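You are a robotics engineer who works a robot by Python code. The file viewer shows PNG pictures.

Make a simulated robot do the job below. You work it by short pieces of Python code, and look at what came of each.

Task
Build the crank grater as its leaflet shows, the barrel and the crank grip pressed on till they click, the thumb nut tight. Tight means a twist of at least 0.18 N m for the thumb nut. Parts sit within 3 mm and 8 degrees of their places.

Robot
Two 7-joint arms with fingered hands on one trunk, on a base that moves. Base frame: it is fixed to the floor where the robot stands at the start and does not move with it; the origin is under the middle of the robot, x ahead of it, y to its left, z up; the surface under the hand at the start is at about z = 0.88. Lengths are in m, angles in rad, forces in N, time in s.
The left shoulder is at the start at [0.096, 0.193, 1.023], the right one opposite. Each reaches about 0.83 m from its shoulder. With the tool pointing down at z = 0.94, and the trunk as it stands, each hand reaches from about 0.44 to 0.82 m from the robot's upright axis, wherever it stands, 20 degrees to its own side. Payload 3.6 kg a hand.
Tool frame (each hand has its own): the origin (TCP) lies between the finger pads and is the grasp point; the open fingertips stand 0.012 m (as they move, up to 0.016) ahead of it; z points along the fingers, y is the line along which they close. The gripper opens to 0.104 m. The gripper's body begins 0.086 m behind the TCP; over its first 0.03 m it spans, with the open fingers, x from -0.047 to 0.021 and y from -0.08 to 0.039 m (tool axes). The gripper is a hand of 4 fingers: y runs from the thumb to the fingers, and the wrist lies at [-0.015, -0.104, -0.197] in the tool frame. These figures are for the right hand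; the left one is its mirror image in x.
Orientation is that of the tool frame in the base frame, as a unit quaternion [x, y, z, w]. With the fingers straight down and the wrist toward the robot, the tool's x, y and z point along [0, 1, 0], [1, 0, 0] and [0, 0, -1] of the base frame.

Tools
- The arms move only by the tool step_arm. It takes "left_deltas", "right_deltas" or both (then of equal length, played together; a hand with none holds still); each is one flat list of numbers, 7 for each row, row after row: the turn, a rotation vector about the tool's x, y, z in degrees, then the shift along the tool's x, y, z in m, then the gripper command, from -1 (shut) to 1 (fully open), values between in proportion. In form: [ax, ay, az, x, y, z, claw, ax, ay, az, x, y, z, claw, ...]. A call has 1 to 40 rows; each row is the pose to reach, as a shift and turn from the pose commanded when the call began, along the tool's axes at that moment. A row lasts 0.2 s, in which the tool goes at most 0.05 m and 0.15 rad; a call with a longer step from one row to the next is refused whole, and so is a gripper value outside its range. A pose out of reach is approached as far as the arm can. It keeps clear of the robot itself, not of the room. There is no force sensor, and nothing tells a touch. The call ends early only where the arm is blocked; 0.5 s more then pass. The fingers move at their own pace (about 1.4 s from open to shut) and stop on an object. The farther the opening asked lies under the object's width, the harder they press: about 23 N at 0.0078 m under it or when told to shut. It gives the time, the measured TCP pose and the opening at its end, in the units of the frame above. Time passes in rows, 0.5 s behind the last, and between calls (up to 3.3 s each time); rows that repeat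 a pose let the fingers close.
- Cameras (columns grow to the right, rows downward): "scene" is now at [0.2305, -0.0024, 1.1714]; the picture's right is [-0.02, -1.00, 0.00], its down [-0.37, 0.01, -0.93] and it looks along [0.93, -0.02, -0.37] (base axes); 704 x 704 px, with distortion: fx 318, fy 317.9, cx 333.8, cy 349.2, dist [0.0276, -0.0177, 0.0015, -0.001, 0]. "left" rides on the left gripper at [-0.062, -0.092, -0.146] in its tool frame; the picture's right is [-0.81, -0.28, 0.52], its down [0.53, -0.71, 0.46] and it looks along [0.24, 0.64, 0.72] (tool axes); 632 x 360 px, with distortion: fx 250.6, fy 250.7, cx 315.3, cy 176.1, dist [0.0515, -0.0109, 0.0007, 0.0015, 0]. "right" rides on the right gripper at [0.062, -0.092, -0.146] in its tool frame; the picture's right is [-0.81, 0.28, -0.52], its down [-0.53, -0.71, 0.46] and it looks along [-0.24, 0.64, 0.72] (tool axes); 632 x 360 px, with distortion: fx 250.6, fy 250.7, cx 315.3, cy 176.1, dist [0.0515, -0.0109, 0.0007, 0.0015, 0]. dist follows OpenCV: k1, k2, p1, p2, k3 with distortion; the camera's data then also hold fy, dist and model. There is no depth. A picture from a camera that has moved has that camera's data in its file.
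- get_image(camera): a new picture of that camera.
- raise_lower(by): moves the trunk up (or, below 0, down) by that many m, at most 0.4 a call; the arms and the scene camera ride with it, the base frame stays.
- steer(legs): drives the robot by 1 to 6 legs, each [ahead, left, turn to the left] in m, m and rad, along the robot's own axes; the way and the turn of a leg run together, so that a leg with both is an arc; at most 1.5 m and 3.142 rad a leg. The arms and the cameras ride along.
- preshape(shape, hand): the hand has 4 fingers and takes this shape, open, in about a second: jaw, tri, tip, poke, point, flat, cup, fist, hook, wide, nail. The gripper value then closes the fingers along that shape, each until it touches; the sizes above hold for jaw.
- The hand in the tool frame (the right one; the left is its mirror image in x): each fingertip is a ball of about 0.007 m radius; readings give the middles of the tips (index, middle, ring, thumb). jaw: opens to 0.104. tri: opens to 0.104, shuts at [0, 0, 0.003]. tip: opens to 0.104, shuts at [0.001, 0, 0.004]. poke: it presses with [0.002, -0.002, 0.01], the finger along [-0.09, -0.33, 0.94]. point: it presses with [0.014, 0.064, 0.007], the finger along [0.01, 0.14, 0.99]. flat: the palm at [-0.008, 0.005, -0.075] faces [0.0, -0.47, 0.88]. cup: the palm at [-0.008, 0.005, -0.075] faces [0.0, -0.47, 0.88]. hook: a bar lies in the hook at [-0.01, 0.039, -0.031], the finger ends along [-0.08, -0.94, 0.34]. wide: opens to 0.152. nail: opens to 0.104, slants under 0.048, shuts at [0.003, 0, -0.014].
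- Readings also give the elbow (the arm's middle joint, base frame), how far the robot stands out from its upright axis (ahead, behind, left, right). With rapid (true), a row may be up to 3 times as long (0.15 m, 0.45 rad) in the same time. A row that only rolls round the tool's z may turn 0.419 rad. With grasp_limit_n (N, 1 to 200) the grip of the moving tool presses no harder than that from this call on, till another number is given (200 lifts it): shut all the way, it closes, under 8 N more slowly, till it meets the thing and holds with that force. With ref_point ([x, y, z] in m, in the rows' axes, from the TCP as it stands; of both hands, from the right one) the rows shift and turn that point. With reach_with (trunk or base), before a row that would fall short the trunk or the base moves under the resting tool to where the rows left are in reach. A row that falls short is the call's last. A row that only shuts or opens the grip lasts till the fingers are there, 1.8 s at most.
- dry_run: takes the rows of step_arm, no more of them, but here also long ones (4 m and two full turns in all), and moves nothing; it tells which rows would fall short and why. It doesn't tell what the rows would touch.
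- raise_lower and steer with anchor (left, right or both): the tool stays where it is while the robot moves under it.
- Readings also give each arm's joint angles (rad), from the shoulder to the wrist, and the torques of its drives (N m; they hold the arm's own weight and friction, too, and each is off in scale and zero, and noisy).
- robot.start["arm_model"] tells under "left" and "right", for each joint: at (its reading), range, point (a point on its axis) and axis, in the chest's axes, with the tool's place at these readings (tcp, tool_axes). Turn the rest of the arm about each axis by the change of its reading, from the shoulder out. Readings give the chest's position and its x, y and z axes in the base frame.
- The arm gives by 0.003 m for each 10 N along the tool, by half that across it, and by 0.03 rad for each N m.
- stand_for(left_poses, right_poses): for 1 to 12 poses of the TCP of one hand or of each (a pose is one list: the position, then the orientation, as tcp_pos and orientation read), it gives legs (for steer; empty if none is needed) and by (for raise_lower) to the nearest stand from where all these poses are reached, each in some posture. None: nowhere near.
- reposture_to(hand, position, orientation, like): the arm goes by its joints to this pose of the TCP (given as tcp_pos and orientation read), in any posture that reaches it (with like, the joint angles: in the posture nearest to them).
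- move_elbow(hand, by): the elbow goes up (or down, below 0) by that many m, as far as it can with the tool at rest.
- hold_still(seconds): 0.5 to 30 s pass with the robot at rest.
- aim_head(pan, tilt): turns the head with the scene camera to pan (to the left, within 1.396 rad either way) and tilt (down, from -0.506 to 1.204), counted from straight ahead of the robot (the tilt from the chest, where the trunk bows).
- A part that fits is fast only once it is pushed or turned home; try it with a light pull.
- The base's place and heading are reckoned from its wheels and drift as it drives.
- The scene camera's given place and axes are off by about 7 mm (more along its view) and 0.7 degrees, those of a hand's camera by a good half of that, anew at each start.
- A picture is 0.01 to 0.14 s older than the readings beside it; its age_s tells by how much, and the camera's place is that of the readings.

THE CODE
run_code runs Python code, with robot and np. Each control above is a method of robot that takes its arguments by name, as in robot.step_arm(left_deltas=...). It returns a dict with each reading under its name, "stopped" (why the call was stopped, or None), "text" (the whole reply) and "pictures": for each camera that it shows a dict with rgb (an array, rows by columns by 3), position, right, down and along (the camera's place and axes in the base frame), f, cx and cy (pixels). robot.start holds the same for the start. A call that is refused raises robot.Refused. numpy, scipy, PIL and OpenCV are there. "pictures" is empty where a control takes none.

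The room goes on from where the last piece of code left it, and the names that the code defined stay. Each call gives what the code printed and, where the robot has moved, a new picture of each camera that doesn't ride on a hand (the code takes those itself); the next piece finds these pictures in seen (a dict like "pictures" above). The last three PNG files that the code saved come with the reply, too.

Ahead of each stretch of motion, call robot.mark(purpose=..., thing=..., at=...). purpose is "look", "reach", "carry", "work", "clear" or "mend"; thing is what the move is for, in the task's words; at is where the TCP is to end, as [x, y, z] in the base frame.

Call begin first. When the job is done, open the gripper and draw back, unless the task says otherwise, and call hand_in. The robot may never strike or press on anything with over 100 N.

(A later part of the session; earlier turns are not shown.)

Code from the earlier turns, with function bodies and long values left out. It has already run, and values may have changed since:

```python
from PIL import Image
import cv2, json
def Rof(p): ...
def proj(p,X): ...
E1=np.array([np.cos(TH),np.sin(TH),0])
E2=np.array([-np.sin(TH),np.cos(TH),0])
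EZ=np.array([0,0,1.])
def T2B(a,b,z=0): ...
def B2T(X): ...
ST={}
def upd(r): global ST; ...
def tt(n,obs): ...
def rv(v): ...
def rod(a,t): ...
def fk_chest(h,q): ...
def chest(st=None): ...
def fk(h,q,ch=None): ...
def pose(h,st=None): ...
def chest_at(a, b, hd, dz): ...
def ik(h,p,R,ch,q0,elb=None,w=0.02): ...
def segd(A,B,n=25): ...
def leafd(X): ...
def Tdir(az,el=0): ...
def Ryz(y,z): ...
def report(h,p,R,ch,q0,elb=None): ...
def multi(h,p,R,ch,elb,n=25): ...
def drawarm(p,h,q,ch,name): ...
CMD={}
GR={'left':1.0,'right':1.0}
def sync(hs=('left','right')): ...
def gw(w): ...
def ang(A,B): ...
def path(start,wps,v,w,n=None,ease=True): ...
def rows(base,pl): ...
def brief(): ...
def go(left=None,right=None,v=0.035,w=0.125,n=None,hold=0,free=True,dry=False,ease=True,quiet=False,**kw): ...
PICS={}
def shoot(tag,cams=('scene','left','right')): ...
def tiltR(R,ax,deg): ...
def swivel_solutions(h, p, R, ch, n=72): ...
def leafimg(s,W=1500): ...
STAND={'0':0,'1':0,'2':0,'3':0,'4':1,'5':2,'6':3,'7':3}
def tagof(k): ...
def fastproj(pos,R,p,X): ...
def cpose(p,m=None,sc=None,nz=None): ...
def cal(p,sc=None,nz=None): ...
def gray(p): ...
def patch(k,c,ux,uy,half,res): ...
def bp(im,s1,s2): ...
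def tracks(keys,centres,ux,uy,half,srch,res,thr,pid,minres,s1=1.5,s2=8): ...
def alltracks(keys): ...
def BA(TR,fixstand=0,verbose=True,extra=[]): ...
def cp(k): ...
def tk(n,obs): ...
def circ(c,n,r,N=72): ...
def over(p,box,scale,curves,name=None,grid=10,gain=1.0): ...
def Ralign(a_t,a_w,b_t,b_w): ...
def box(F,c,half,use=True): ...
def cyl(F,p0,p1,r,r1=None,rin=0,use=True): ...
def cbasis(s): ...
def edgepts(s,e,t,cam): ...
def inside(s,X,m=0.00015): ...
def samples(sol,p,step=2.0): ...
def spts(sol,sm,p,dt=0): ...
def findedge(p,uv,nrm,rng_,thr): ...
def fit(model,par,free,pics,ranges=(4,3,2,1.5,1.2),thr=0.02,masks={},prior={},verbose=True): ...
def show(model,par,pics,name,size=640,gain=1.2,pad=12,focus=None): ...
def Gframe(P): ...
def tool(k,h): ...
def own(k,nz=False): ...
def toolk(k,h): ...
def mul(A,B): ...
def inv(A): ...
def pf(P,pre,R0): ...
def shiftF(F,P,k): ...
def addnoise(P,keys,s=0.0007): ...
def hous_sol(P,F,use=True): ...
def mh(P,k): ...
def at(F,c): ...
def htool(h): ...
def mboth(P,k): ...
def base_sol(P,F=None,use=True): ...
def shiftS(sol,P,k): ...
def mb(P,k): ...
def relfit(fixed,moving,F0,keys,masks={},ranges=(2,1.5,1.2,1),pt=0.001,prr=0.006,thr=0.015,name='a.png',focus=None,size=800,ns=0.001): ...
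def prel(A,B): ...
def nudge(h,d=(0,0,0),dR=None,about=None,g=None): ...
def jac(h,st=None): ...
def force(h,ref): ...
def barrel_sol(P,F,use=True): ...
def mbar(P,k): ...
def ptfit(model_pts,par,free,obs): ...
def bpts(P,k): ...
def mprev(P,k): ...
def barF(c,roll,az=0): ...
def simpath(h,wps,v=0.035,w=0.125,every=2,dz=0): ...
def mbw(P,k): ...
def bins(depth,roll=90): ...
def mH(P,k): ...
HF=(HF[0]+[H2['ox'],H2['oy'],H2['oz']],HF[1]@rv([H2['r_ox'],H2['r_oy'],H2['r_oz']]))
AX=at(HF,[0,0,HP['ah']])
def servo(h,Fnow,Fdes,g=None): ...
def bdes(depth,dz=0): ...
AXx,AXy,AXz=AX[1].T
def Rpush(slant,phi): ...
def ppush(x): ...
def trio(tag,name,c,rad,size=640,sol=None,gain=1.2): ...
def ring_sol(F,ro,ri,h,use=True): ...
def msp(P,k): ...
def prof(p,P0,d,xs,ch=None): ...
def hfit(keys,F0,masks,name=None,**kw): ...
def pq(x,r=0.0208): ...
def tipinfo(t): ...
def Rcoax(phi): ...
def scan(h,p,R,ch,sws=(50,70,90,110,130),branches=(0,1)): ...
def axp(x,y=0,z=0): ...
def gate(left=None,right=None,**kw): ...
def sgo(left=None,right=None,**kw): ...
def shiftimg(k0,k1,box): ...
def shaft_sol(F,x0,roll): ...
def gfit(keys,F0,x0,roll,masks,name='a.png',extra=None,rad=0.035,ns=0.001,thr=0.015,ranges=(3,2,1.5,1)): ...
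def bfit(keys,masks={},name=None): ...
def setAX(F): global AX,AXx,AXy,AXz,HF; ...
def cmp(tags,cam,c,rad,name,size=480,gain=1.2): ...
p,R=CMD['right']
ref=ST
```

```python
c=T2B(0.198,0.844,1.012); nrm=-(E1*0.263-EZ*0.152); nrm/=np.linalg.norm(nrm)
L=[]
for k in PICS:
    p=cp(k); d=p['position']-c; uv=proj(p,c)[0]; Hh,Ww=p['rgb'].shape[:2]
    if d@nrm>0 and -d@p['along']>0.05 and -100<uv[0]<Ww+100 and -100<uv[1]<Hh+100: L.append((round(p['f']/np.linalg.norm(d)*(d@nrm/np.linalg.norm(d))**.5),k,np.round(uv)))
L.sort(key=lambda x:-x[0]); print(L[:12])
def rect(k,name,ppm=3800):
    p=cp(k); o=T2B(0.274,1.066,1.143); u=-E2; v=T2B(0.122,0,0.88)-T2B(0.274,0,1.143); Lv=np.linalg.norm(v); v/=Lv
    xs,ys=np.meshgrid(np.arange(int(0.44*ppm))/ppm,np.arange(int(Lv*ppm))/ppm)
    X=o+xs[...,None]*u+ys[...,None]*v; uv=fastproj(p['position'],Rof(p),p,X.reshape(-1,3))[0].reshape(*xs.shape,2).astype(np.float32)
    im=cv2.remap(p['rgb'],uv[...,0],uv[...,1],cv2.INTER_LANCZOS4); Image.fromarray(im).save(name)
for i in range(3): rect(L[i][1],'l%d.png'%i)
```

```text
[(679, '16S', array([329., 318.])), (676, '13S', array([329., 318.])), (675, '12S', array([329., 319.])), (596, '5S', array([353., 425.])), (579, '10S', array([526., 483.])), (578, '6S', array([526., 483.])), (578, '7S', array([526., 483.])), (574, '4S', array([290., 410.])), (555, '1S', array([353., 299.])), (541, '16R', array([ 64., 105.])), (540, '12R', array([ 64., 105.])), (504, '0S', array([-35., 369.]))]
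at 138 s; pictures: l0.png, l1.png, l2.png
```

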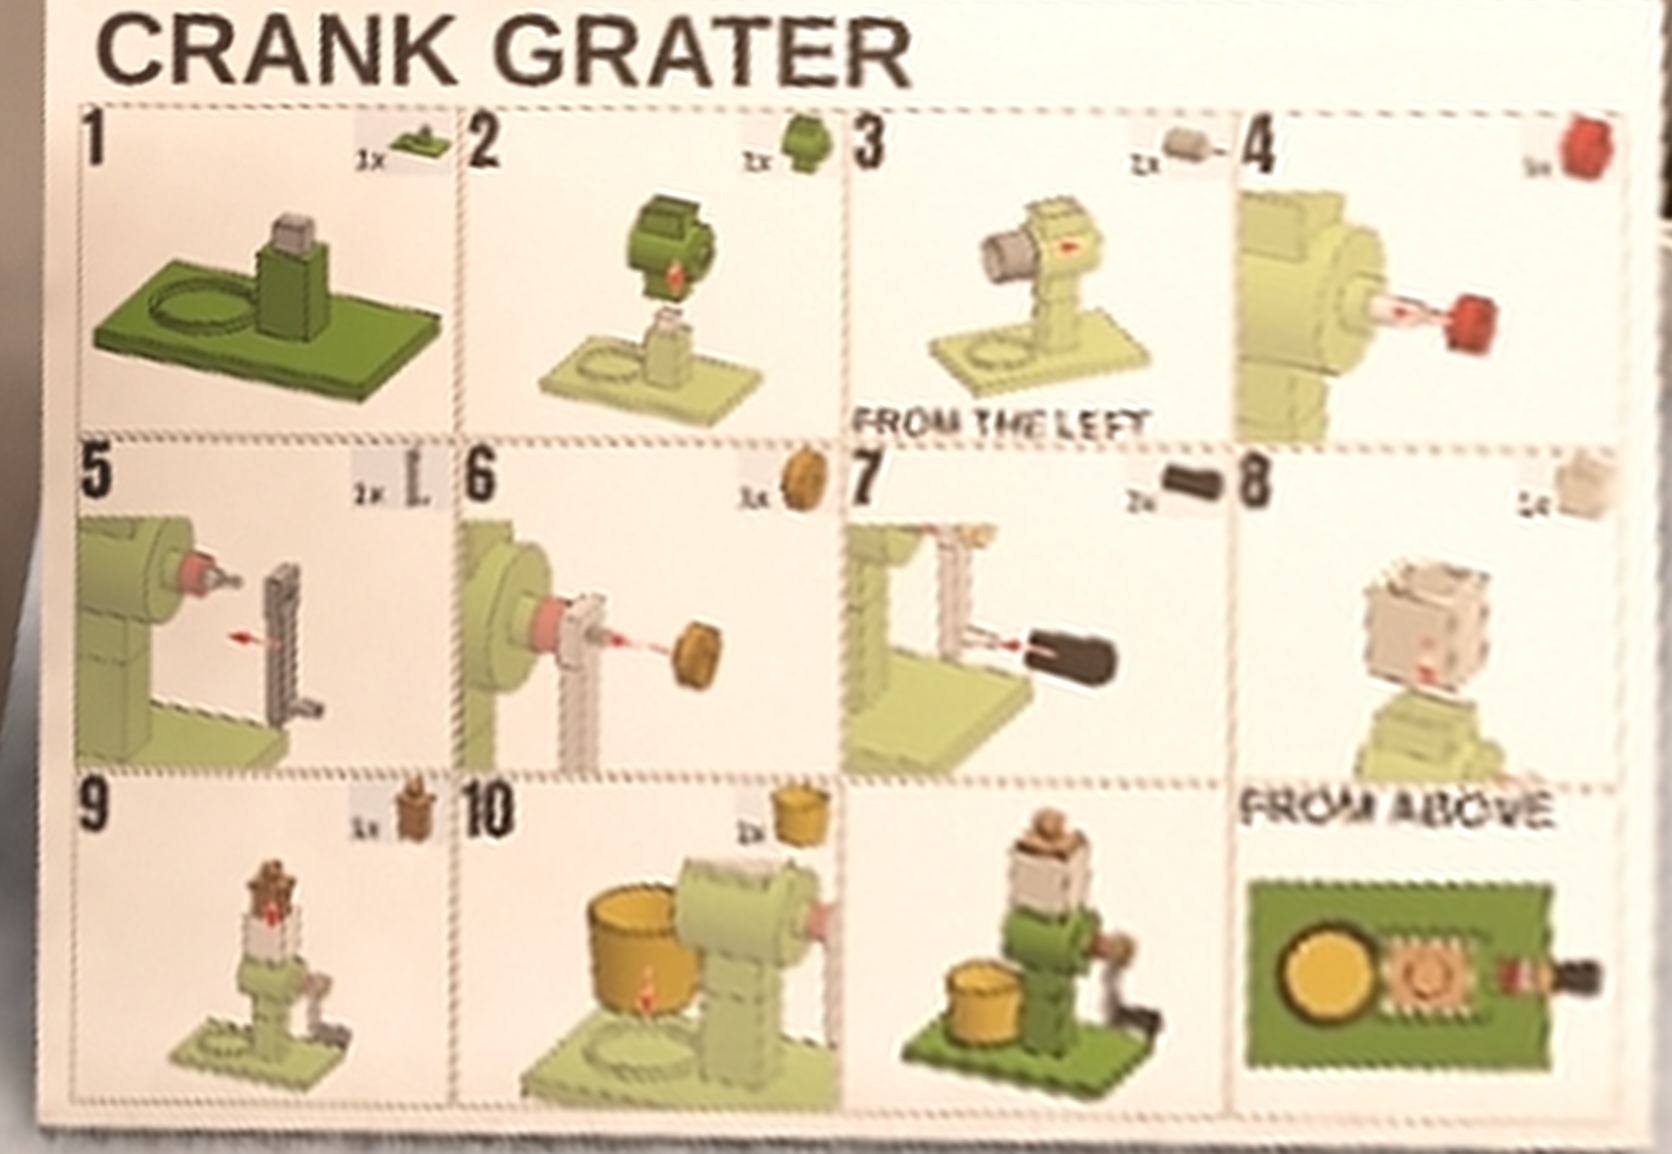

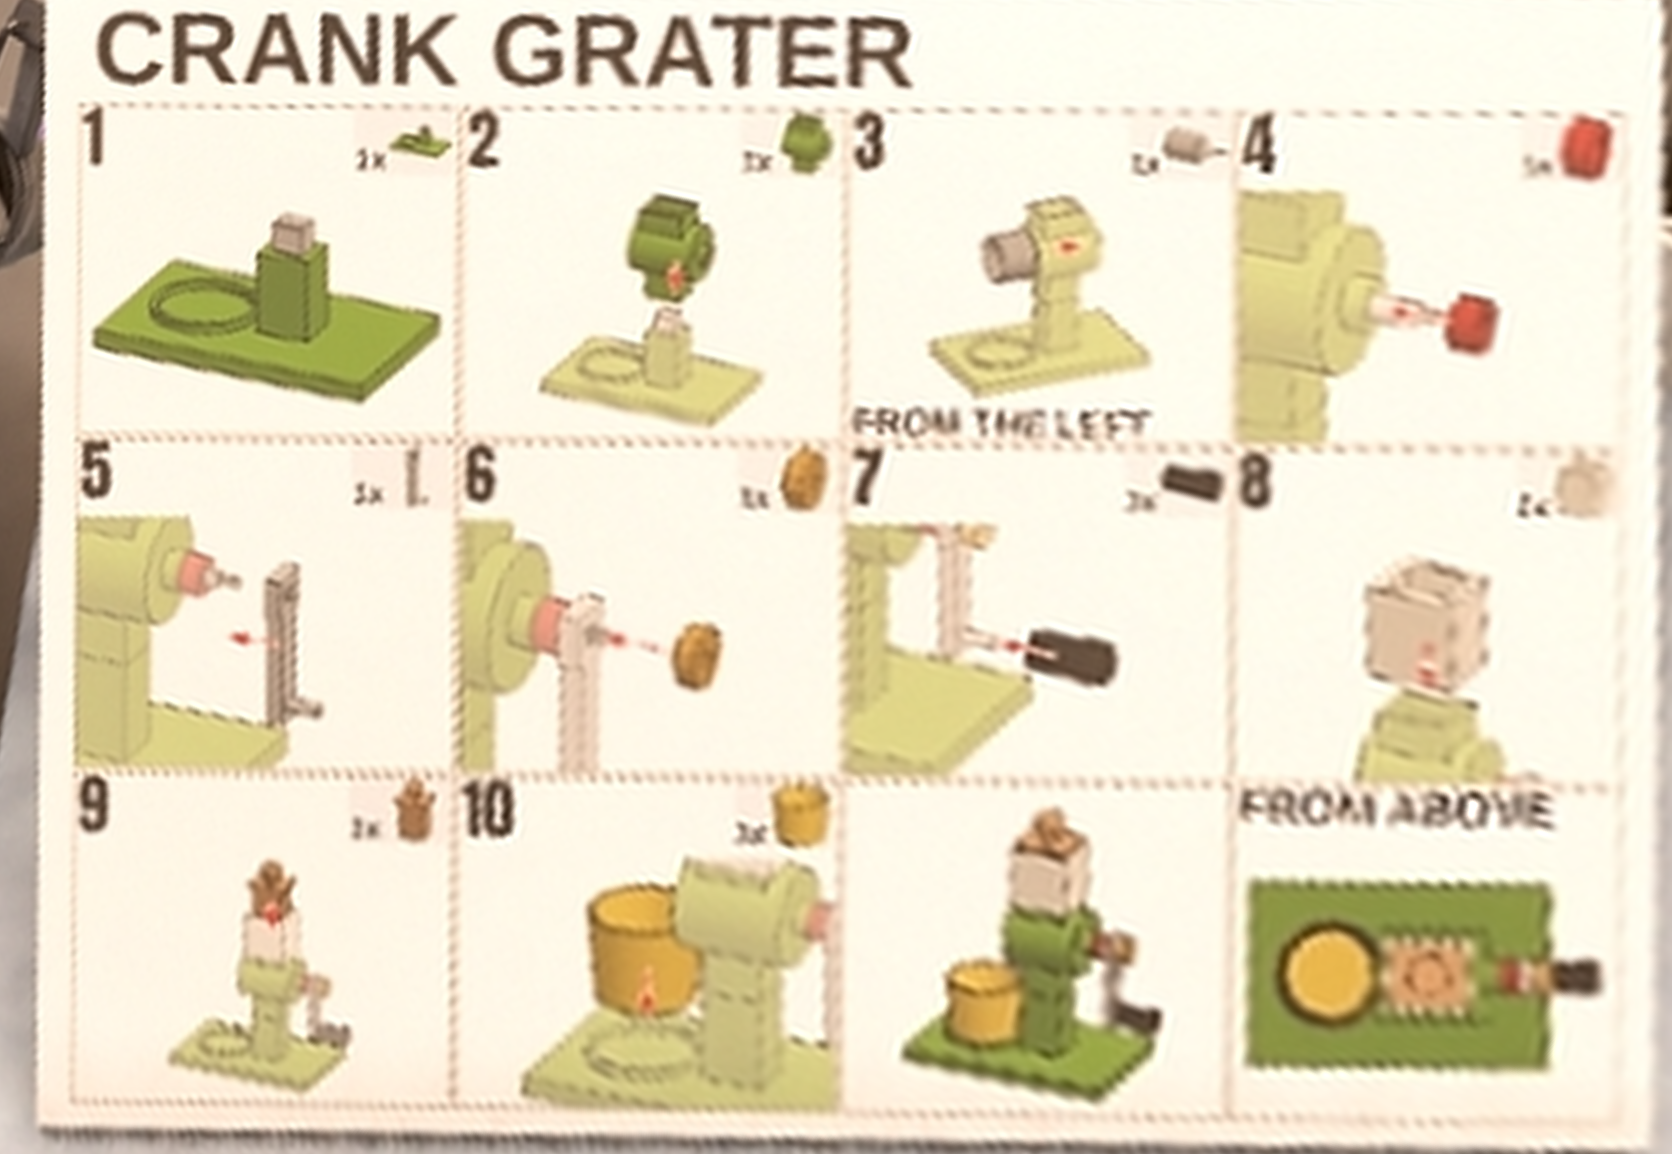

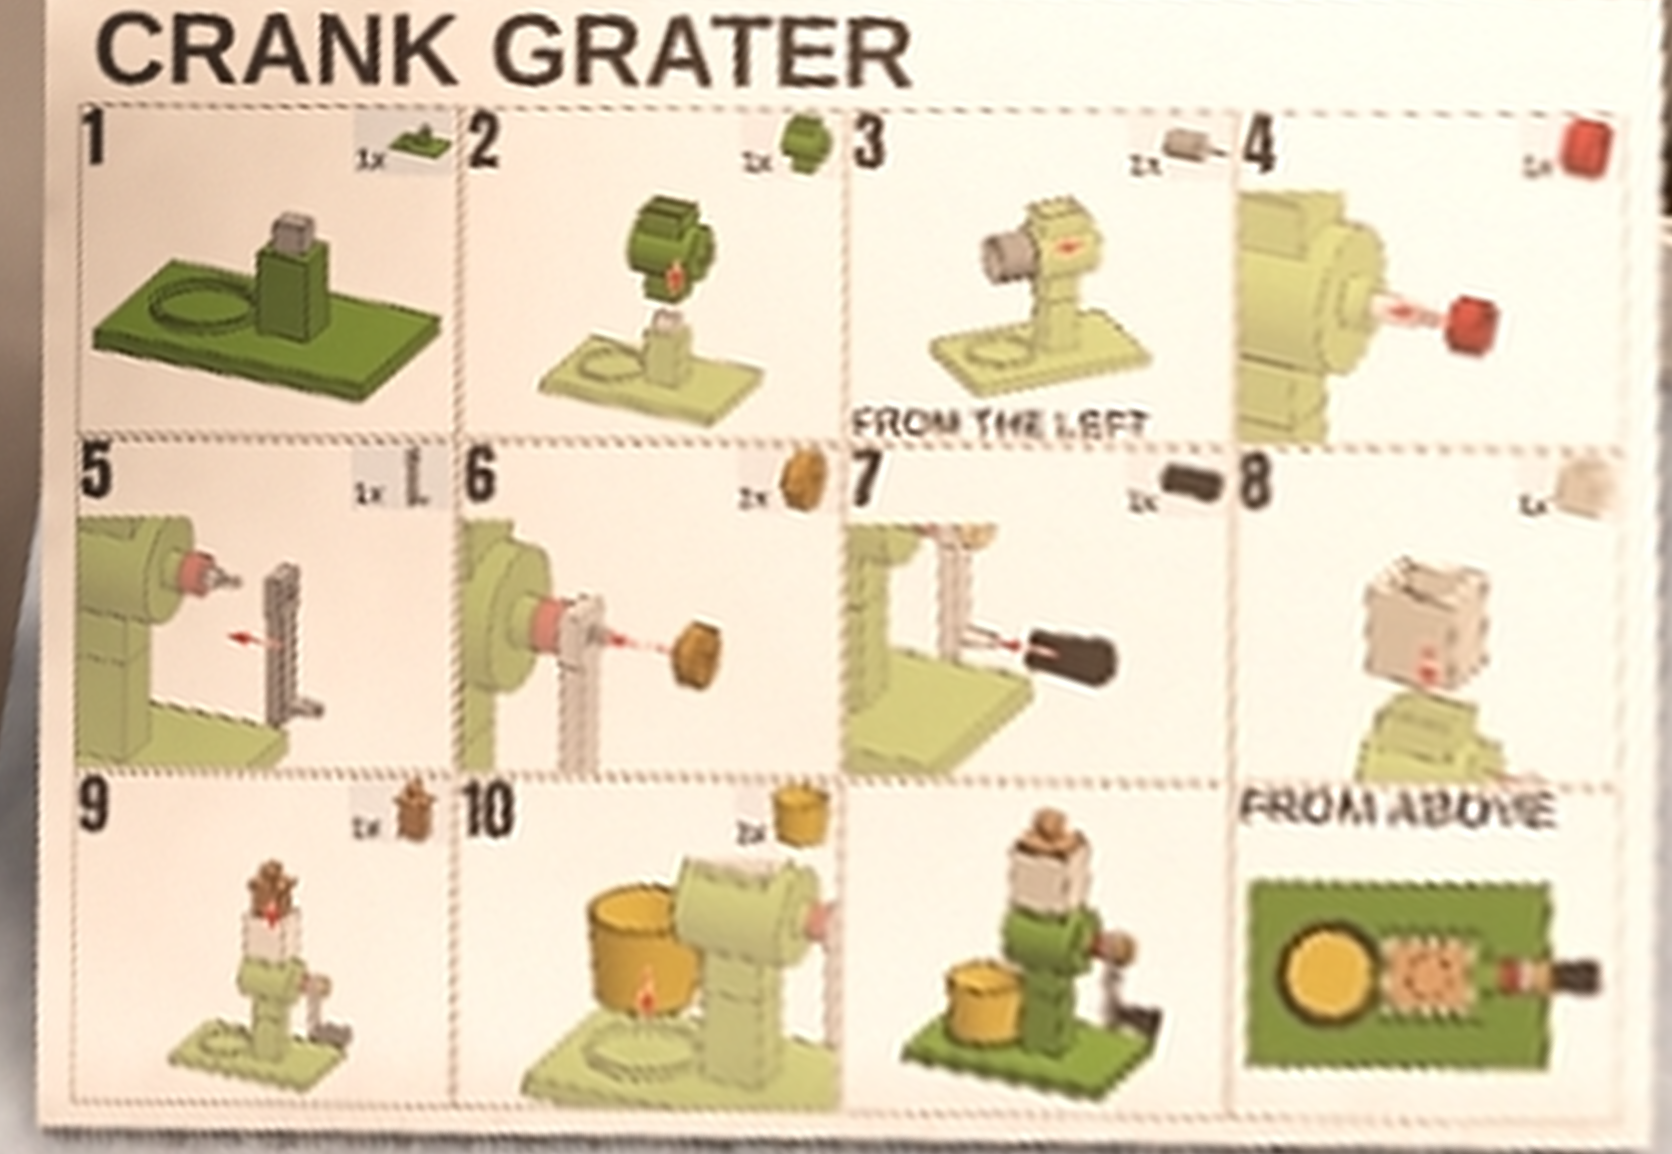

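```python
from scipy.spatial.transform import Rotation as Rot
def stpose(s,h): return np.array(s[h+'_tcp_pos']),Rot.from_quat(s[h+'_orientation']).as_matrix()
TM=np.array([E1,E2,EZ])
for t in['34','42','57']:
    p,R=stpose(PICS[t+'S']['st'],'left'); print(t,B2T(p),'x,y,z',np.round((TM@R).T,2).tolist(),PICS[t+'S']['st']['left_joint angles'])
RL=stpose(PICS['42S']['st'],'left')[1]
wl=[(axp(-0.055),RL,gw(0.092),0.012),(axp(-0.02),RL,gw(0.088),0.012)]
simpath('left',wl); print(gate(left=wl))
```

```text
34 [0.3541 0.2831 1.0188] x,y,z [[0.21, 0.97, -0.1], [0.52, -0.02, 0.85], [0.83, -0.24, -0.51]] [2.009, 0.473, -2.004, 2.197, -0.415, -1.63, 2.004]
42 [0.357  0.274  1.0144] x,y,z [[0.54, 0.57, -0.61], [0.71, 0.08, 0.7], [0.46, -0.81, -0.36]] [1.67, 0.794, -1.658, 2.049, -0.859, -0.742, 2.69]
57 [0.3429 0.2911 1.0257] x,y,z [[0.58, 0.58, -0.57], [0.71, -0.01, 0.71], [0.4, -0.81, -0.42]] [1.724, 0.906, -1.658, 2.119, -0.817, -0.614, 2.655]
0 [0.348 0.29  1.022] [ 1.7   0.88 -1.65  2.1  -0.84 -0.65  2.68] 0.000 0.000 elb [0.091 0.718 1.083] wr [0.199 0.457 1.018] leaf 0.083 0.186
2 [0.357 0.277 1.016] [ 1.65  0.81 -1.64  2.05 -0.86 -0.72  2.69] 0.000 0.000 elb [0.101 0.701 1.068] wr [0.201 0.437 1.004] leaf 0.078 0.206
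4 [0.356 0.257 1.016] [ 1.66  0.75 -1.64  2.04 -0.82 -0.76  2.64] 0.000 0.000 elb [0.113 0.687 1.065] wr [0.201 0.418 1.004] leaf 0.077 0.225
5 [0.356 0.253 1.016] [ 1.66  0.74 -1.65  2.04 -0.81 -0.77  2.63] 0.000 0.000 elb [0.115 0.684 1.064] wr [0.201 0.414 1.004] leaf 0.077 0.229
True
at 138 s; pictures: scene
```

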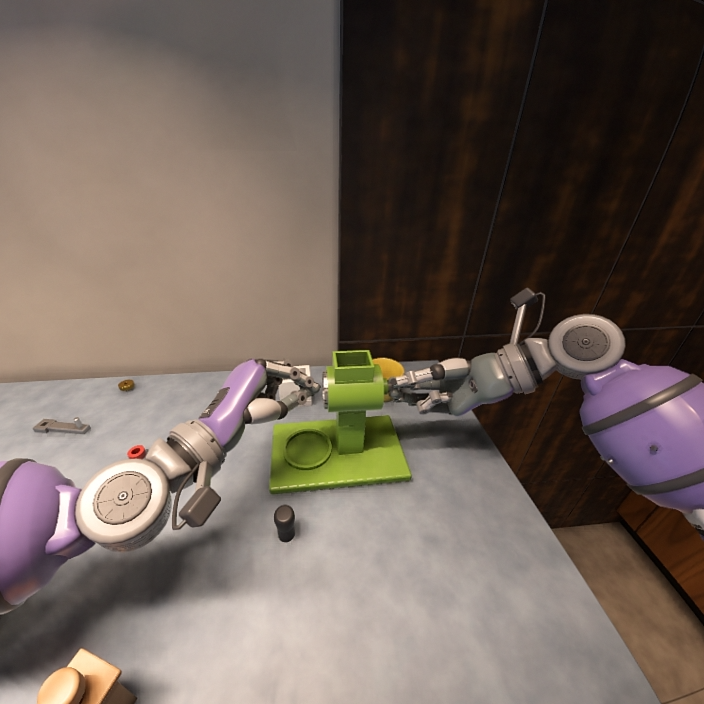

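```python
def force2(h,st,ref):
    dt=np.array(st[h+'_joint torques'])-np.array(ref[h+'_joint torques']); J=jac(h,st); w=1/np.array([1,.6,.8,.4,.12,.12,.05])
    F=np.linalg.lstsq(J[:3].T*w[:,None],dt*w,rcond=None)[0]; return np.round(TM@F,1)
for t in range(39,51):
    s=PICS[str(t)+'S']['st']; print(t,'L',force2('left',s,PICS['43S' if t>=43 else '38S']['st']),'R',force2('right',s,PICS['39S']['st']))
def Rzy(az,el,roll):
    z=Tdir(az,el); y0=np.cross(EZ,z); y0/=np.linalg.norm(y0); up=np.cross(z,y0); r_=np.radians(roll)
    return Ryz(y0*np.cos(r_)+up*np.sin(r_),z)
for az in(-65,-75,-90):
  for el in(-20,-35,-50):
    for roll in(0,15):
        R=Rzy(az,el,roll); p=axp(-0.015)
        o=[(sw,br,np.round(q[4:],2).tolist(),round(float(leafd(segd(pts[3],pts[5])).min()),3),round(float(pts[3][2]),2)) for sw,br,q,ok,pts in scan('left',p,R,chest(),sws=(50,70,90),branches=(1,)) if ok]
        print(az,el,roll,np.round(TM@R[:,1],2),o)
```

```text
39 L [-0.1  0.6 -0. ] R [0. 0. 0.]
40 L [ 1.3 -1.   0.3] R [-1.2  0.2 -0.3]
41 L [-0.8 -3.1  0.1] R [-1.8  0.4  0.6]
42 L [ 0.4 -3.   0.5] R [-1.   0.8 -0.1]
43 L [0. 0. 0.] R [-1.6 -0.4 -0.4]
44 L [-1.3  0.4  0.3] R [-1.8 -0.8  0. ]
45 L [-0.6 -5.3  0.3] R [-1.9  0.1  0.4]
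46 L [-1.1 -8.2  2.8] R [-0.7  2.8 -0.9]
47 L [ -0.4 -13.4   5. ] R [ 0.5  4.4 -0.8]
48 L [ -1.7 -21.1   8.1] R [ 4.6 15.9 -3.8]
49 L [-2.6  2.4  0.6] R [-2.2  0.7 -4.4]
50 L [-3.   3.6  0.1] R [ -3.    0.7 -13.9]
-65 -20 0 [0.91 0.42 0.  ] [(50, 1, [0.04, -1.08, 2.19], 0.076, 0.96), (70, 1, [0.01, -1.07, 2.55], 0.076, 1.03), (90, 1, [-0.01, -1.07, 2.91], 0.09, 1.11)]
-65 -20 15 [0.91 0.33 0.24] [(50, 1, [-0.1, -0.86, 2.04], 0.084, 0.95), (70, 1, [-0.21, -0.91, 2.45], 0.079, 1.02), (90, 1, [-0.28, -0.98, 2.82], 0.087, 1.1)]
-65 -35 0 [ 0.91  0.42 -0.  ] [(50, 1, [0.24, -1.38, 1.98], 0.07, 0.98), (70, 1, [0.31, -1.3, 2.29], 0.07, 1.05), (90, 1, [0.36, -1.19, 2.61], 0.096, 1.14)]
-65 -35 15 [0.94 0.27 0.21] [(50, 1, [0.17, -1.16, 1.77], 0.071, 0.97), (70, 1, [0.17, -1.11, 2.12], 0.076, 1.04), (90, 1, [0.15, -1.06, 2.47], 0.095, 1.13)]
-65 -50 0 [0.91 0.42 0.  ] [(50, 1, [0.36, -1.66, 1.82], 0.086, 1.01), (70, 1, [0.53, -1.52, 2.1], 0.072, 1.08), (90, 1, [0.66, -1.35, 2.36], 0.099, 1.16)]
-65 -50 15 [0.96 0.23 0.17] [(50, 1, [0.33, -1.45, 1.6], 0.073, 0.99), (70, 1, [0.44, -1.34, 1.89], 0.07, 1.07), (90, 1, [0.5, -1.2, 2.18], 0.099, 1.15)]
-75 -20 0 [ 0.97  0.26 -0.  ] [(50, 1, [0.3, -0.88, 1.97], 0.08, 0.96), (70, 1, [0.18, -0.8, 2.38], 0.08, 1.03), (90, 1, [0.02, -0.77, 2.82], 0.091, 1.11)]
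-75 -20 15 [0.96 0.16 0.24] [(50, 1, [0.22, -0.64, 1.78], 0.084, 0.95), (70, 1, [-0.05, -0.61, 2.31], 0.078, 1.02), (90, 1, [-0.3, -0.67, 2.82], 0.085, 1.1)]
-75 -35 0 [0.97 0.26 0.  ] [(50, 1, [0.43, -1.2, 1.8], 0.068, 0.98), (70, 1, [0.45, -1.07, 2.11], 0.078, 1.05), (90, 1, [0.43, -0.93, 2.44], 0.1, 1.14)]
-75 -35 15 [0.97 0.11 0.21] [(50, 1, [0.41, -0.97, 1.56], 0.074, 0.97), (70, 1, [0.34, -0.86, 1.92], 0.079, 1.04), (90, 1, [0.21, -0.77, 2.34], 0.096, 1.13)]
-75 -50 0 [ 0.97  0.26 -0.  ] [(50, 1, [0.5, -1.5, 1.66], 0.073, 1.01), (70, 1, [0.63, -1.34, 1.92], 0.072, 1.08), (90, 1, [0.71, -1.15, 2.18], 0.104, 1.16)]
-75 -50 15 [0.98 0.06 0.17] [(50, 1, [0.51, -1.29, 1.42], 0.067, 1.0), (70, 1, [0.57, -1.13, 1.7], 0.076, 1.07), (90, 1, [0.58, -0.96, 2.0], 0.103, 1.15)]
-90 -20 0 [1. 0. 0.] [(50, 1, [0.85, -0.7, 1.45], 0.073, 0.97), (70, 1, [0.71, -0.48, 1.83], 0.07, 1.04), (90, 1, [0.27, -0.33, 2.5], 0.079, 1.11)]
-90 -20 15 [ 0.97 -0.09  0.24] [(50, 1, [1.01, -0.49, 1.04], 0.072, 0.96), (70, 1, [0.7, -0.26, 1.58], 0.065, 1.03), (90, 1, [-0.43, -0.21, 2.93], 0.07, 1.1)]
-90 -35 0 [1. 0. 0.] [(50, 1, [0.8, -1.01, 1.42], 0.069, 0.99), (70, 1, [0.81, -0.79, 1.69], 0.076, 1.06), (90, 1, [0.72, -0.58, 2.03], 0.093, 1.14)]
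-90 -35 15 [ 0.97 -0.15  0.21] [(50, 1, [0.89, -0.8, 1.09], 0.071, 0.98), (70, 1, [0.84, -0.57, 1.4], 0.072, 1.05), (90, 1, [0.58, -0.37, 1.9], 0.084, 1.13)]
-90 -50 0 [1. 0. 0.] [(50, 1, [0.75, -1.31, 1.36], 0.066, 1.01), (70, 1, [0.85, -1.09, 1.59], 0.077, 1.08), (90, 1, [0.91, -0.86, 1.82], 0.104, 1.16)]
-90 -50 15 [ 0.97 -0.2   0.17] [(50, 1, [0.84, -1.11, 1.07], 0.065, 1.0), (70, 1, [0.89, -0.88, 1.3], 0.077, 1.07), (90, 1, [0.88, -0.65, 1.57], 0.098, 1.15)]
at 138 s; pictures: none, as the robot has not moved
```

```python
RL=Rzy(-68,-27,12)
wl=[(axp(-0.064),RL,gw(0.1),0.012),(axp(-0.011),RL,gw(0.1),0.02)]
simpath('left',wl); print(gate(left=wl))
for tip in([-0.008,0.056,0.003],[0.009,0.056,0.003],[0,-0.056,0.002],[-0.008,0.04,0.003],[0.009,0.04,0.003],[0,-0.04,0.002]):
    X=AX[1].T@(axp(-0.011)+RL@np.array(tip)-AX[0]); print(np.round(X,4),round(np.hypot(X[1],X[2]),4))
```

```text
0 [0.344 0.292 1.025] [ 1.74  0.9  -1.67  2.13 -0.73 -0.64  2.64] 0.000 0.000 elb [0.091 0.721 1.093] wr [0.196 0.459 1.029] leaf 0.088 0.184
2 [0.349 0.294 1.021] [ 1.8   0.88 -1.7   2.17 -0.45 -0.72  2.62] 0.000 0.000 elb [0.098 0.718 1.104] wr [0.191 0.45  1.044] leaf 0.094 0.194
4 [0.354 0.296 1.018] [ 1.86  0.86 -1.71  2.18 -0.19 -0.79  2.64] 0.000 0.000 elb [0.105 0.714 1.115] wr [0.191 0.442 1.062] leaf 0.099 0.203
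6 [0.357 0.282 1.016] [ 1.89  0.8  -1.7   2.17 -0.03 -0.86  2.66] 0.000 0.000 elb [0.119 0.699 1.12 ] wr [0.193 0.424 1.073] leaf 0.100 0.222
8 [0.356 0.251 1.016] [ 1.89  0.7  -1.7   2.14 -0.02 -0.94  2.66] 0.000 0.000 elb [0.139 0.673 1.116] wr [0.192 0.392 1.073] leaf 0.094 0.254
9 [0.356 0.244 1.016] [ 1.89  0.68 -1.69  2.14 -0.02 -0.95  2.66] 0.000 0.000 elb [0.142 0.667 1.115] wr [0.192 0.385 1.073] leaf 0.092 0.260
True
[-0.0215  0.0534  0.0159] 0.0557
[-0.0299  0.0536  0.0011] 0.0536
[ 0.0076 -0.0517 -0.0112] 0.0529
[-0.0167  0.0384  0.0129] 0.0405
[-0.0251  0.0386 -0.0019] 0.0386
[ 0.0027 -0.0367 -0.0082] 0.0376
at 138 s; pictures: scene
```

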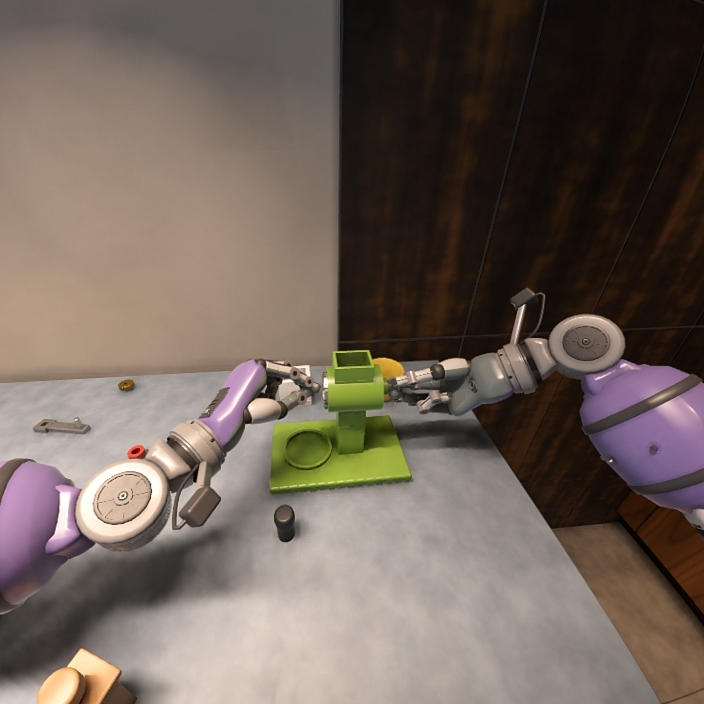

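```python
robot.mark(purpose='mend',thing='housing (hold it for the barrel)',at=[float(x) for x in axp(-0.008)])
sgo(left=[(axp(-0.066),RL,gw(0.1),0.003),(axp(-0.06),RL,gw(0.1),0.004),(axp(-0.008),RL,gw(0.098),0.016)],right=[nudge('right',d=AXx*0.005)],free=False)
shoot('58'); STAND['58']=5; print(ST['left_fingertips'])
trio('58','a.png',axp(0.0),0.08)
```

```text
left T [0.3553 0.2387 1.018 ] cmd-meas mm [ 0.6  2.7 -2.4] 0.49deg w 0.095 q [1.848, 0.663, -1.642, 2.133, 0.003, -0.962, 2.602] elb [0.143 0.664 1.106] leaf 0.089
right T [0.3537 0.1619 1.0172] cmd-meas mm [-0.1 -1.6  0.2] 0.10deg w 0.0013 q [1.117, 0.787, -0.332, 1.695, -1.457, 1.33, -1.337] elb [ 0.032 -0.103  0.997] leaf 0.678
[[-0.0092, 0.0559, 0.0046], [0.0089, 0.0566, 0.0041], [0.0243, -0.0067, -0.056], [-0.0005, -0.0569, 0.0024]]
at 141 s; pictures: scene, a.png
```

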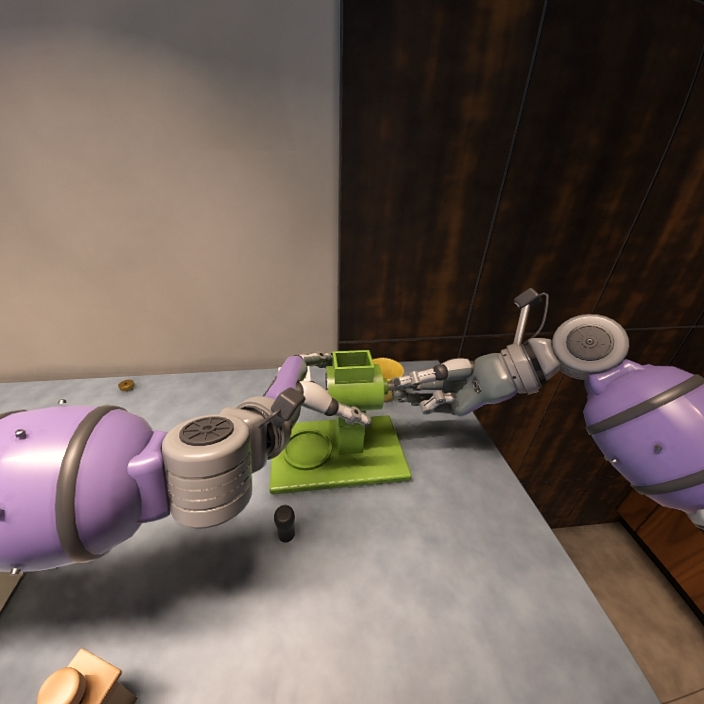

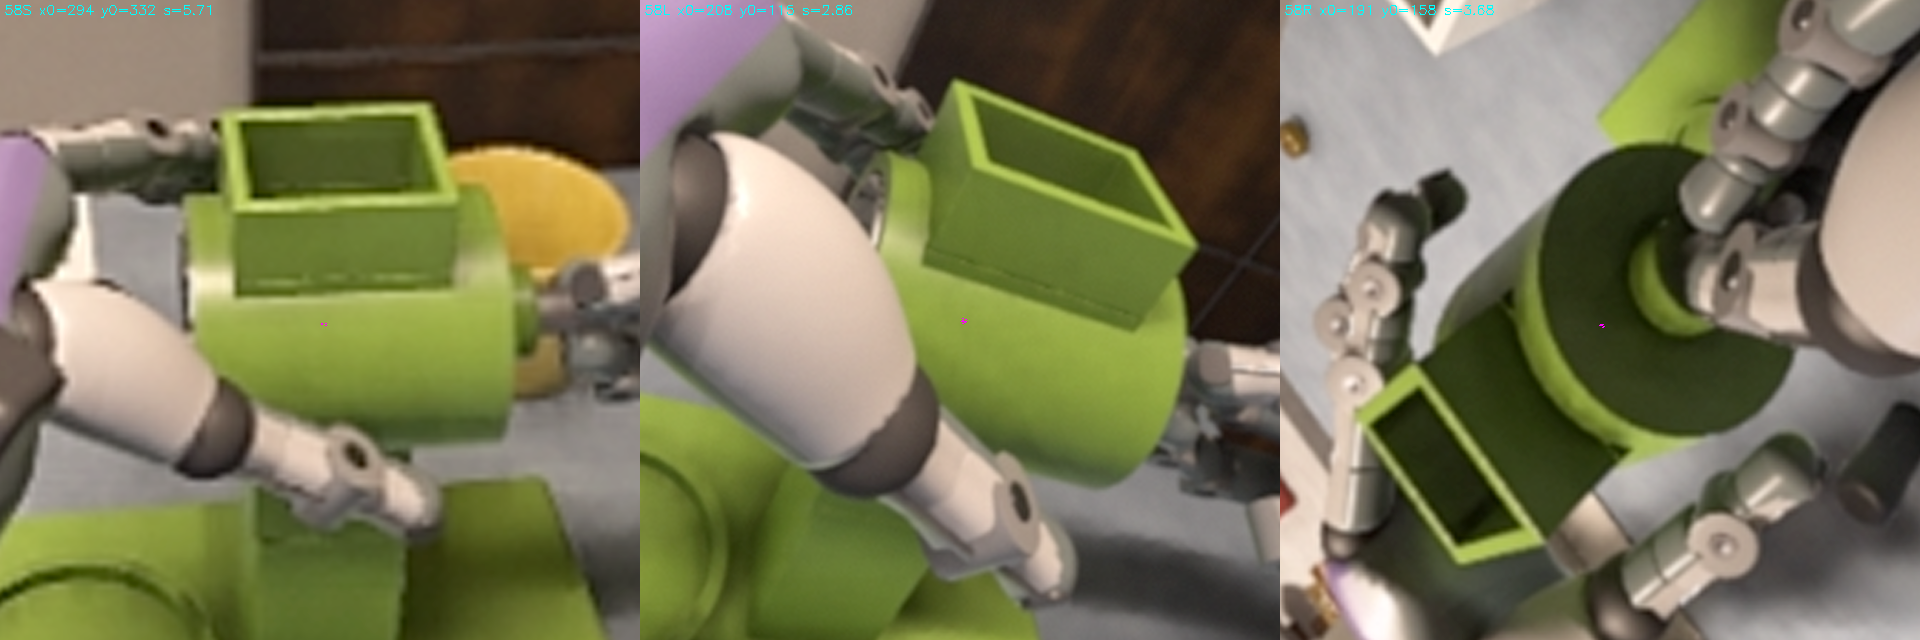

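```python
robot.mark(purpose='work',thing='barrel (draw it home till it clicks)',at=[float(x) for x in axp(0.076)])
go(left=[nudge('left',g=-1)],right=[nudge('right',g=-1)],free=False,grasp_limit_n=200,hold=1,quiet=True)
shoot('59'); STAND['59']=5; ref=ST; print(ST['left_fingertips'],ST['right_fingertips'])
def rep(ref):
    for h in('left','right'): print('  ',h,B2T(pose(h)[0]),'F',force2(h,ST,ref),'w',ST[h+'_grip_width'])
rep(ref)
for t,(dr,dl) in zip(['60','61'],[(0.004,0.002),(0.004,0.0035)]):
    go(left=[nudge('left',d=-AXx*dl)],right=[nudge('right',d=AXx*dr)],free=False,n=2,quiet=True); shoot(t); STAND[t]=5; print(t); rep(ref)
cmp(['59','60','61'],'S',axp(0.02),0.075,'a.png',640); cmp(['59','60','61'],'R',axp(0.065),0.03,'b.png',640); cmp(['59','60','61'],'L',axp(-0.033,0,0.02),0.025,'c.png',640)
```

```text
[[-0.0088, 0.0371, 0.0037], [0.0086, 0.038, 0.0044], [0.0244, -0.0053, -0.0624], [0.0005, -0.0365, 0.0031]] [[0.0077, -0.002, 0.0022], [-0.0103, -0.007, -0.0023], [-0.0254, -0.0039, -0.0652], [0.0012, 0.0007, -0.0003]]
   left [0.3536 0.2392 1.0185] F [0. 0. 0.] w 0.0543
   right [0.3536 0.1605 1.0234] F [0. 0. 0.] w 0.0001
60
   left [0.3537 0.2395 1.0184] F [-5.4  7.7  0.6] w 0.054
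   right [0.3549 0.1591 1.0216] F [-0.3 -5.6  1.8] w 0.0001
61
   left [0.3536 0.2406 1.0177] F [-2.9  9.1  0.5] w 0.0533
   right [0.3531 0.1528 1.0208] F [ 0.3 -4.5  3.2] w 0.0001
at 145 s; pictures: scene, a.png, b.png, c.png
```

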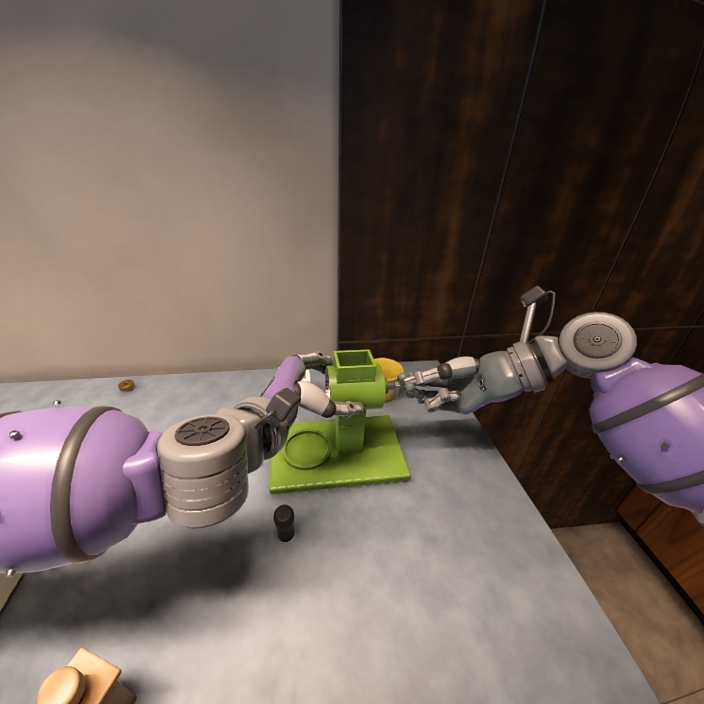

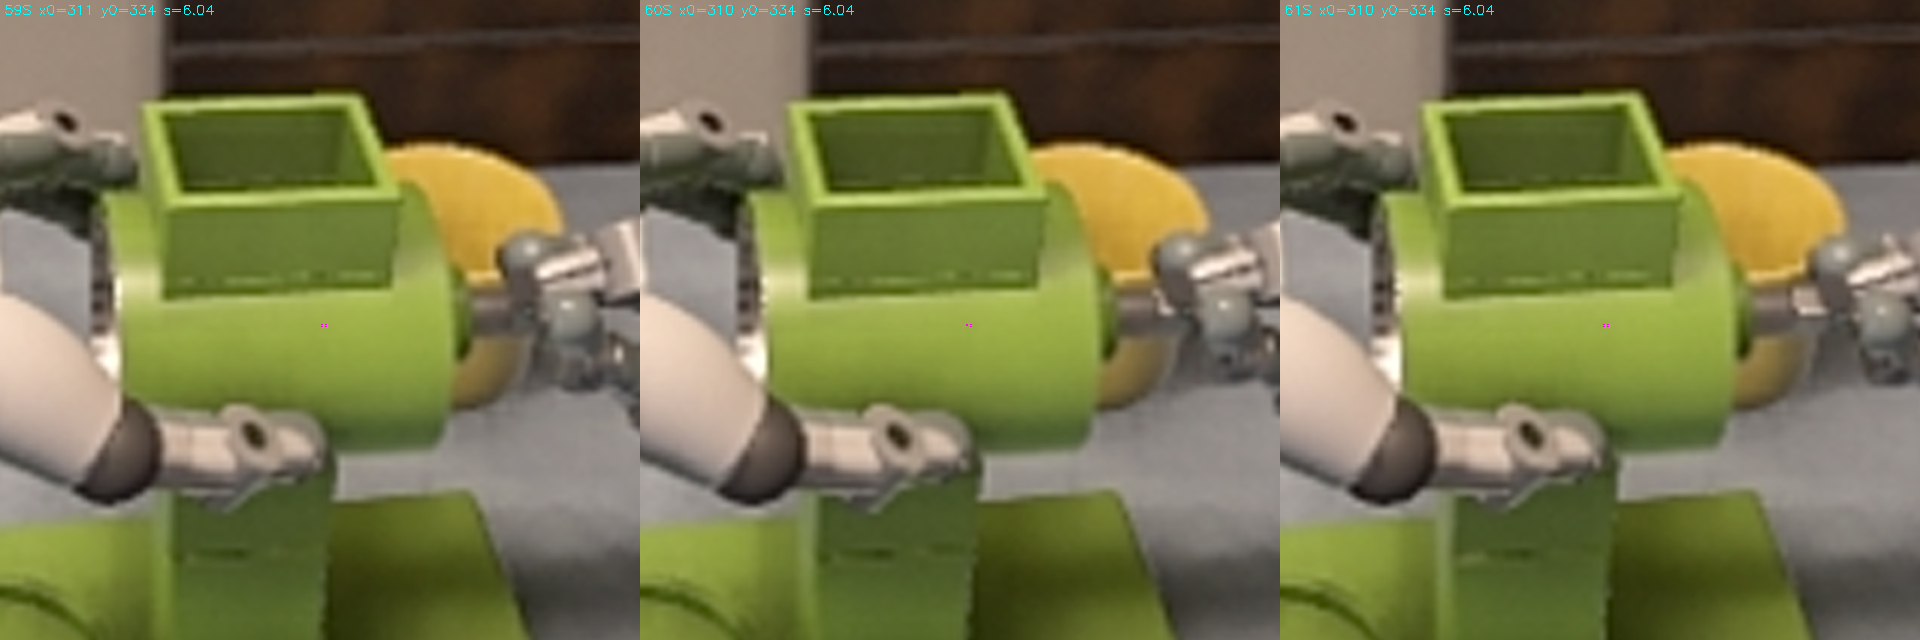

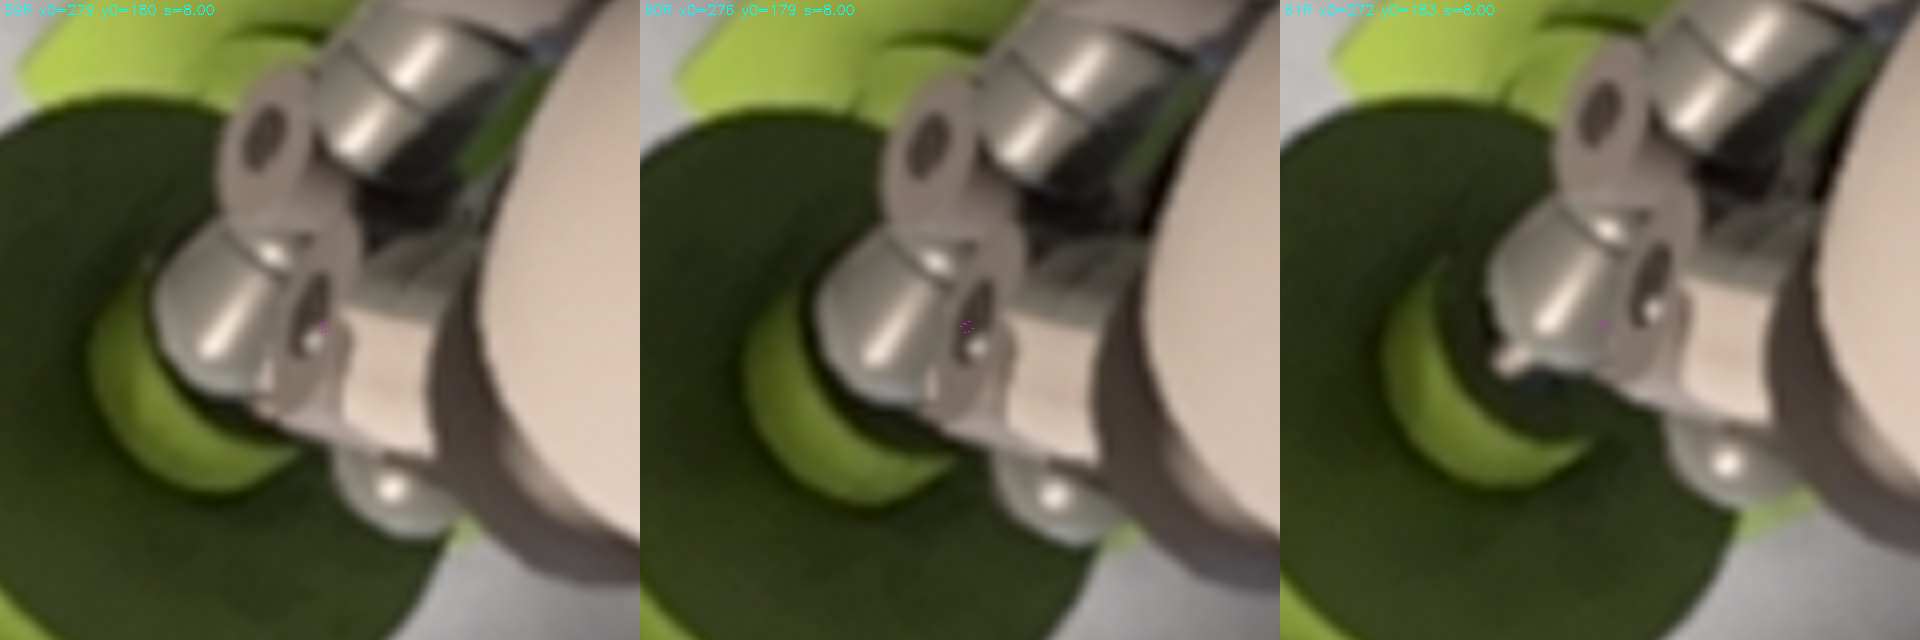

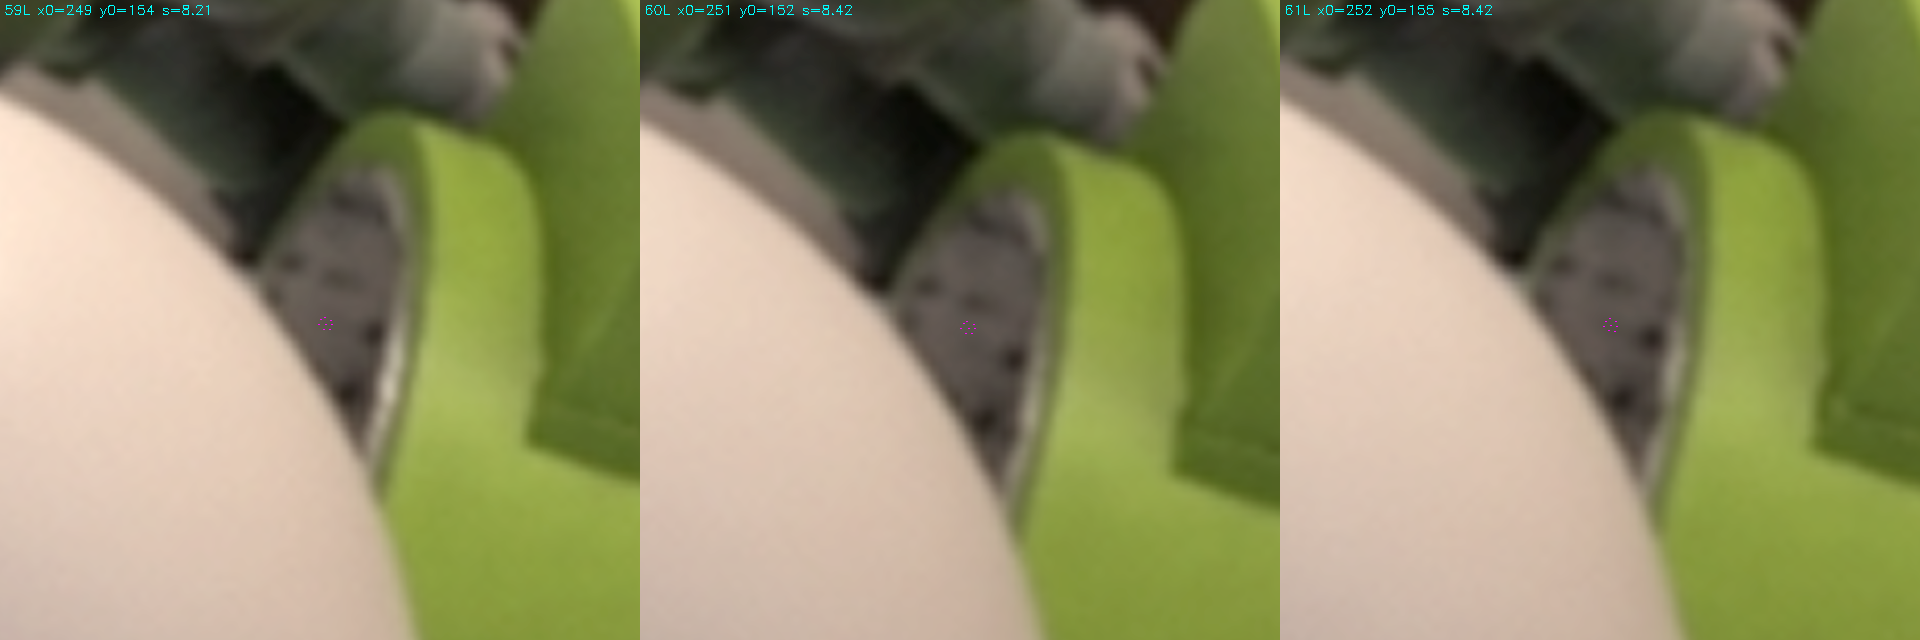

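```python
robot.mark(purpose='mend',thing='barrel shaft (new grip)',at=[float(x) for x in axp(0.086)])
R=Rcoax(-60)
sgo(left=[nudge('left',d=AXx*0.0045)],right=[(axp(0.086),R,gw(0.05))],free=False,n=3,quiet=True)
upd(robot.preshape(shape='tip',hand='right')); GR['right']=1
rep(ref); print(ST['right_fingertips'])
shoot('62'); STAND['62']=5
RH3=[[(632,120),(410,60),(335,100),(345,200),(330,250),(270,280),(270,340),(632,360)]]
M62={'62L':[[(0,100),(250,100),(300,140),(290,175),(320,240),(380,300),(380,335),(0,360)]],'62R':RH3,'62S':[[(300,380),(330,395),(366,400),(366,422),(300,422)]]}
F2,P2=gfit(['62S','62L','62R'],(HF[0],HF[1]@rv([0,0,-0.02])),0.035,0.3,M62,name='a.png',rad=0.05,ranges=(4,3,2,1.5,1))
trio('62','b.png',axp(0.068),0.025)
```

```text
left [0.354  0.2405 1.0179] F [-1.3  1.3  1.4] w 0.0533
   right [0.3543 0.1477 1.0156] F [-0.5 -2.5 10.6] w 0.0911
[[0.0009, 0.0573, 0.0013], [-0.0086, -0.0042, -0.0425], [-0.0249, -0.0069, -0.0545], [0.0003, -0.06, 0.0012]]
ox=2.53(0.62)  oy=-1.06(0.58)  oz=0.67(0.52)  r_ox=0.14(0.10)  r_oy=0.38(0.09)  r_oz=2.85(0.14)  x0=32.59(0.27)  r_roll=22.71(4.96)  n_62Sx=-0.19(0.74)  n_62Sy=-0.99(0.57)  n_62Sz=0.70(0.63)  n_62Lx=1.29(0.61)  n_62Ly=-1.35(0.57)  n_62Lz=0.70(0.52)  n_62Rx=-0.47(0.61)  n_62Ry=2.07(0.60)  n_62Rz=-0.73(0.53)
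    62S 188 / 252 med 0.25    62L 246 / 503 med 0.24    62R 319 / 383 med 0.34
at 149 s; pictures: scene, a.png, b.png
```

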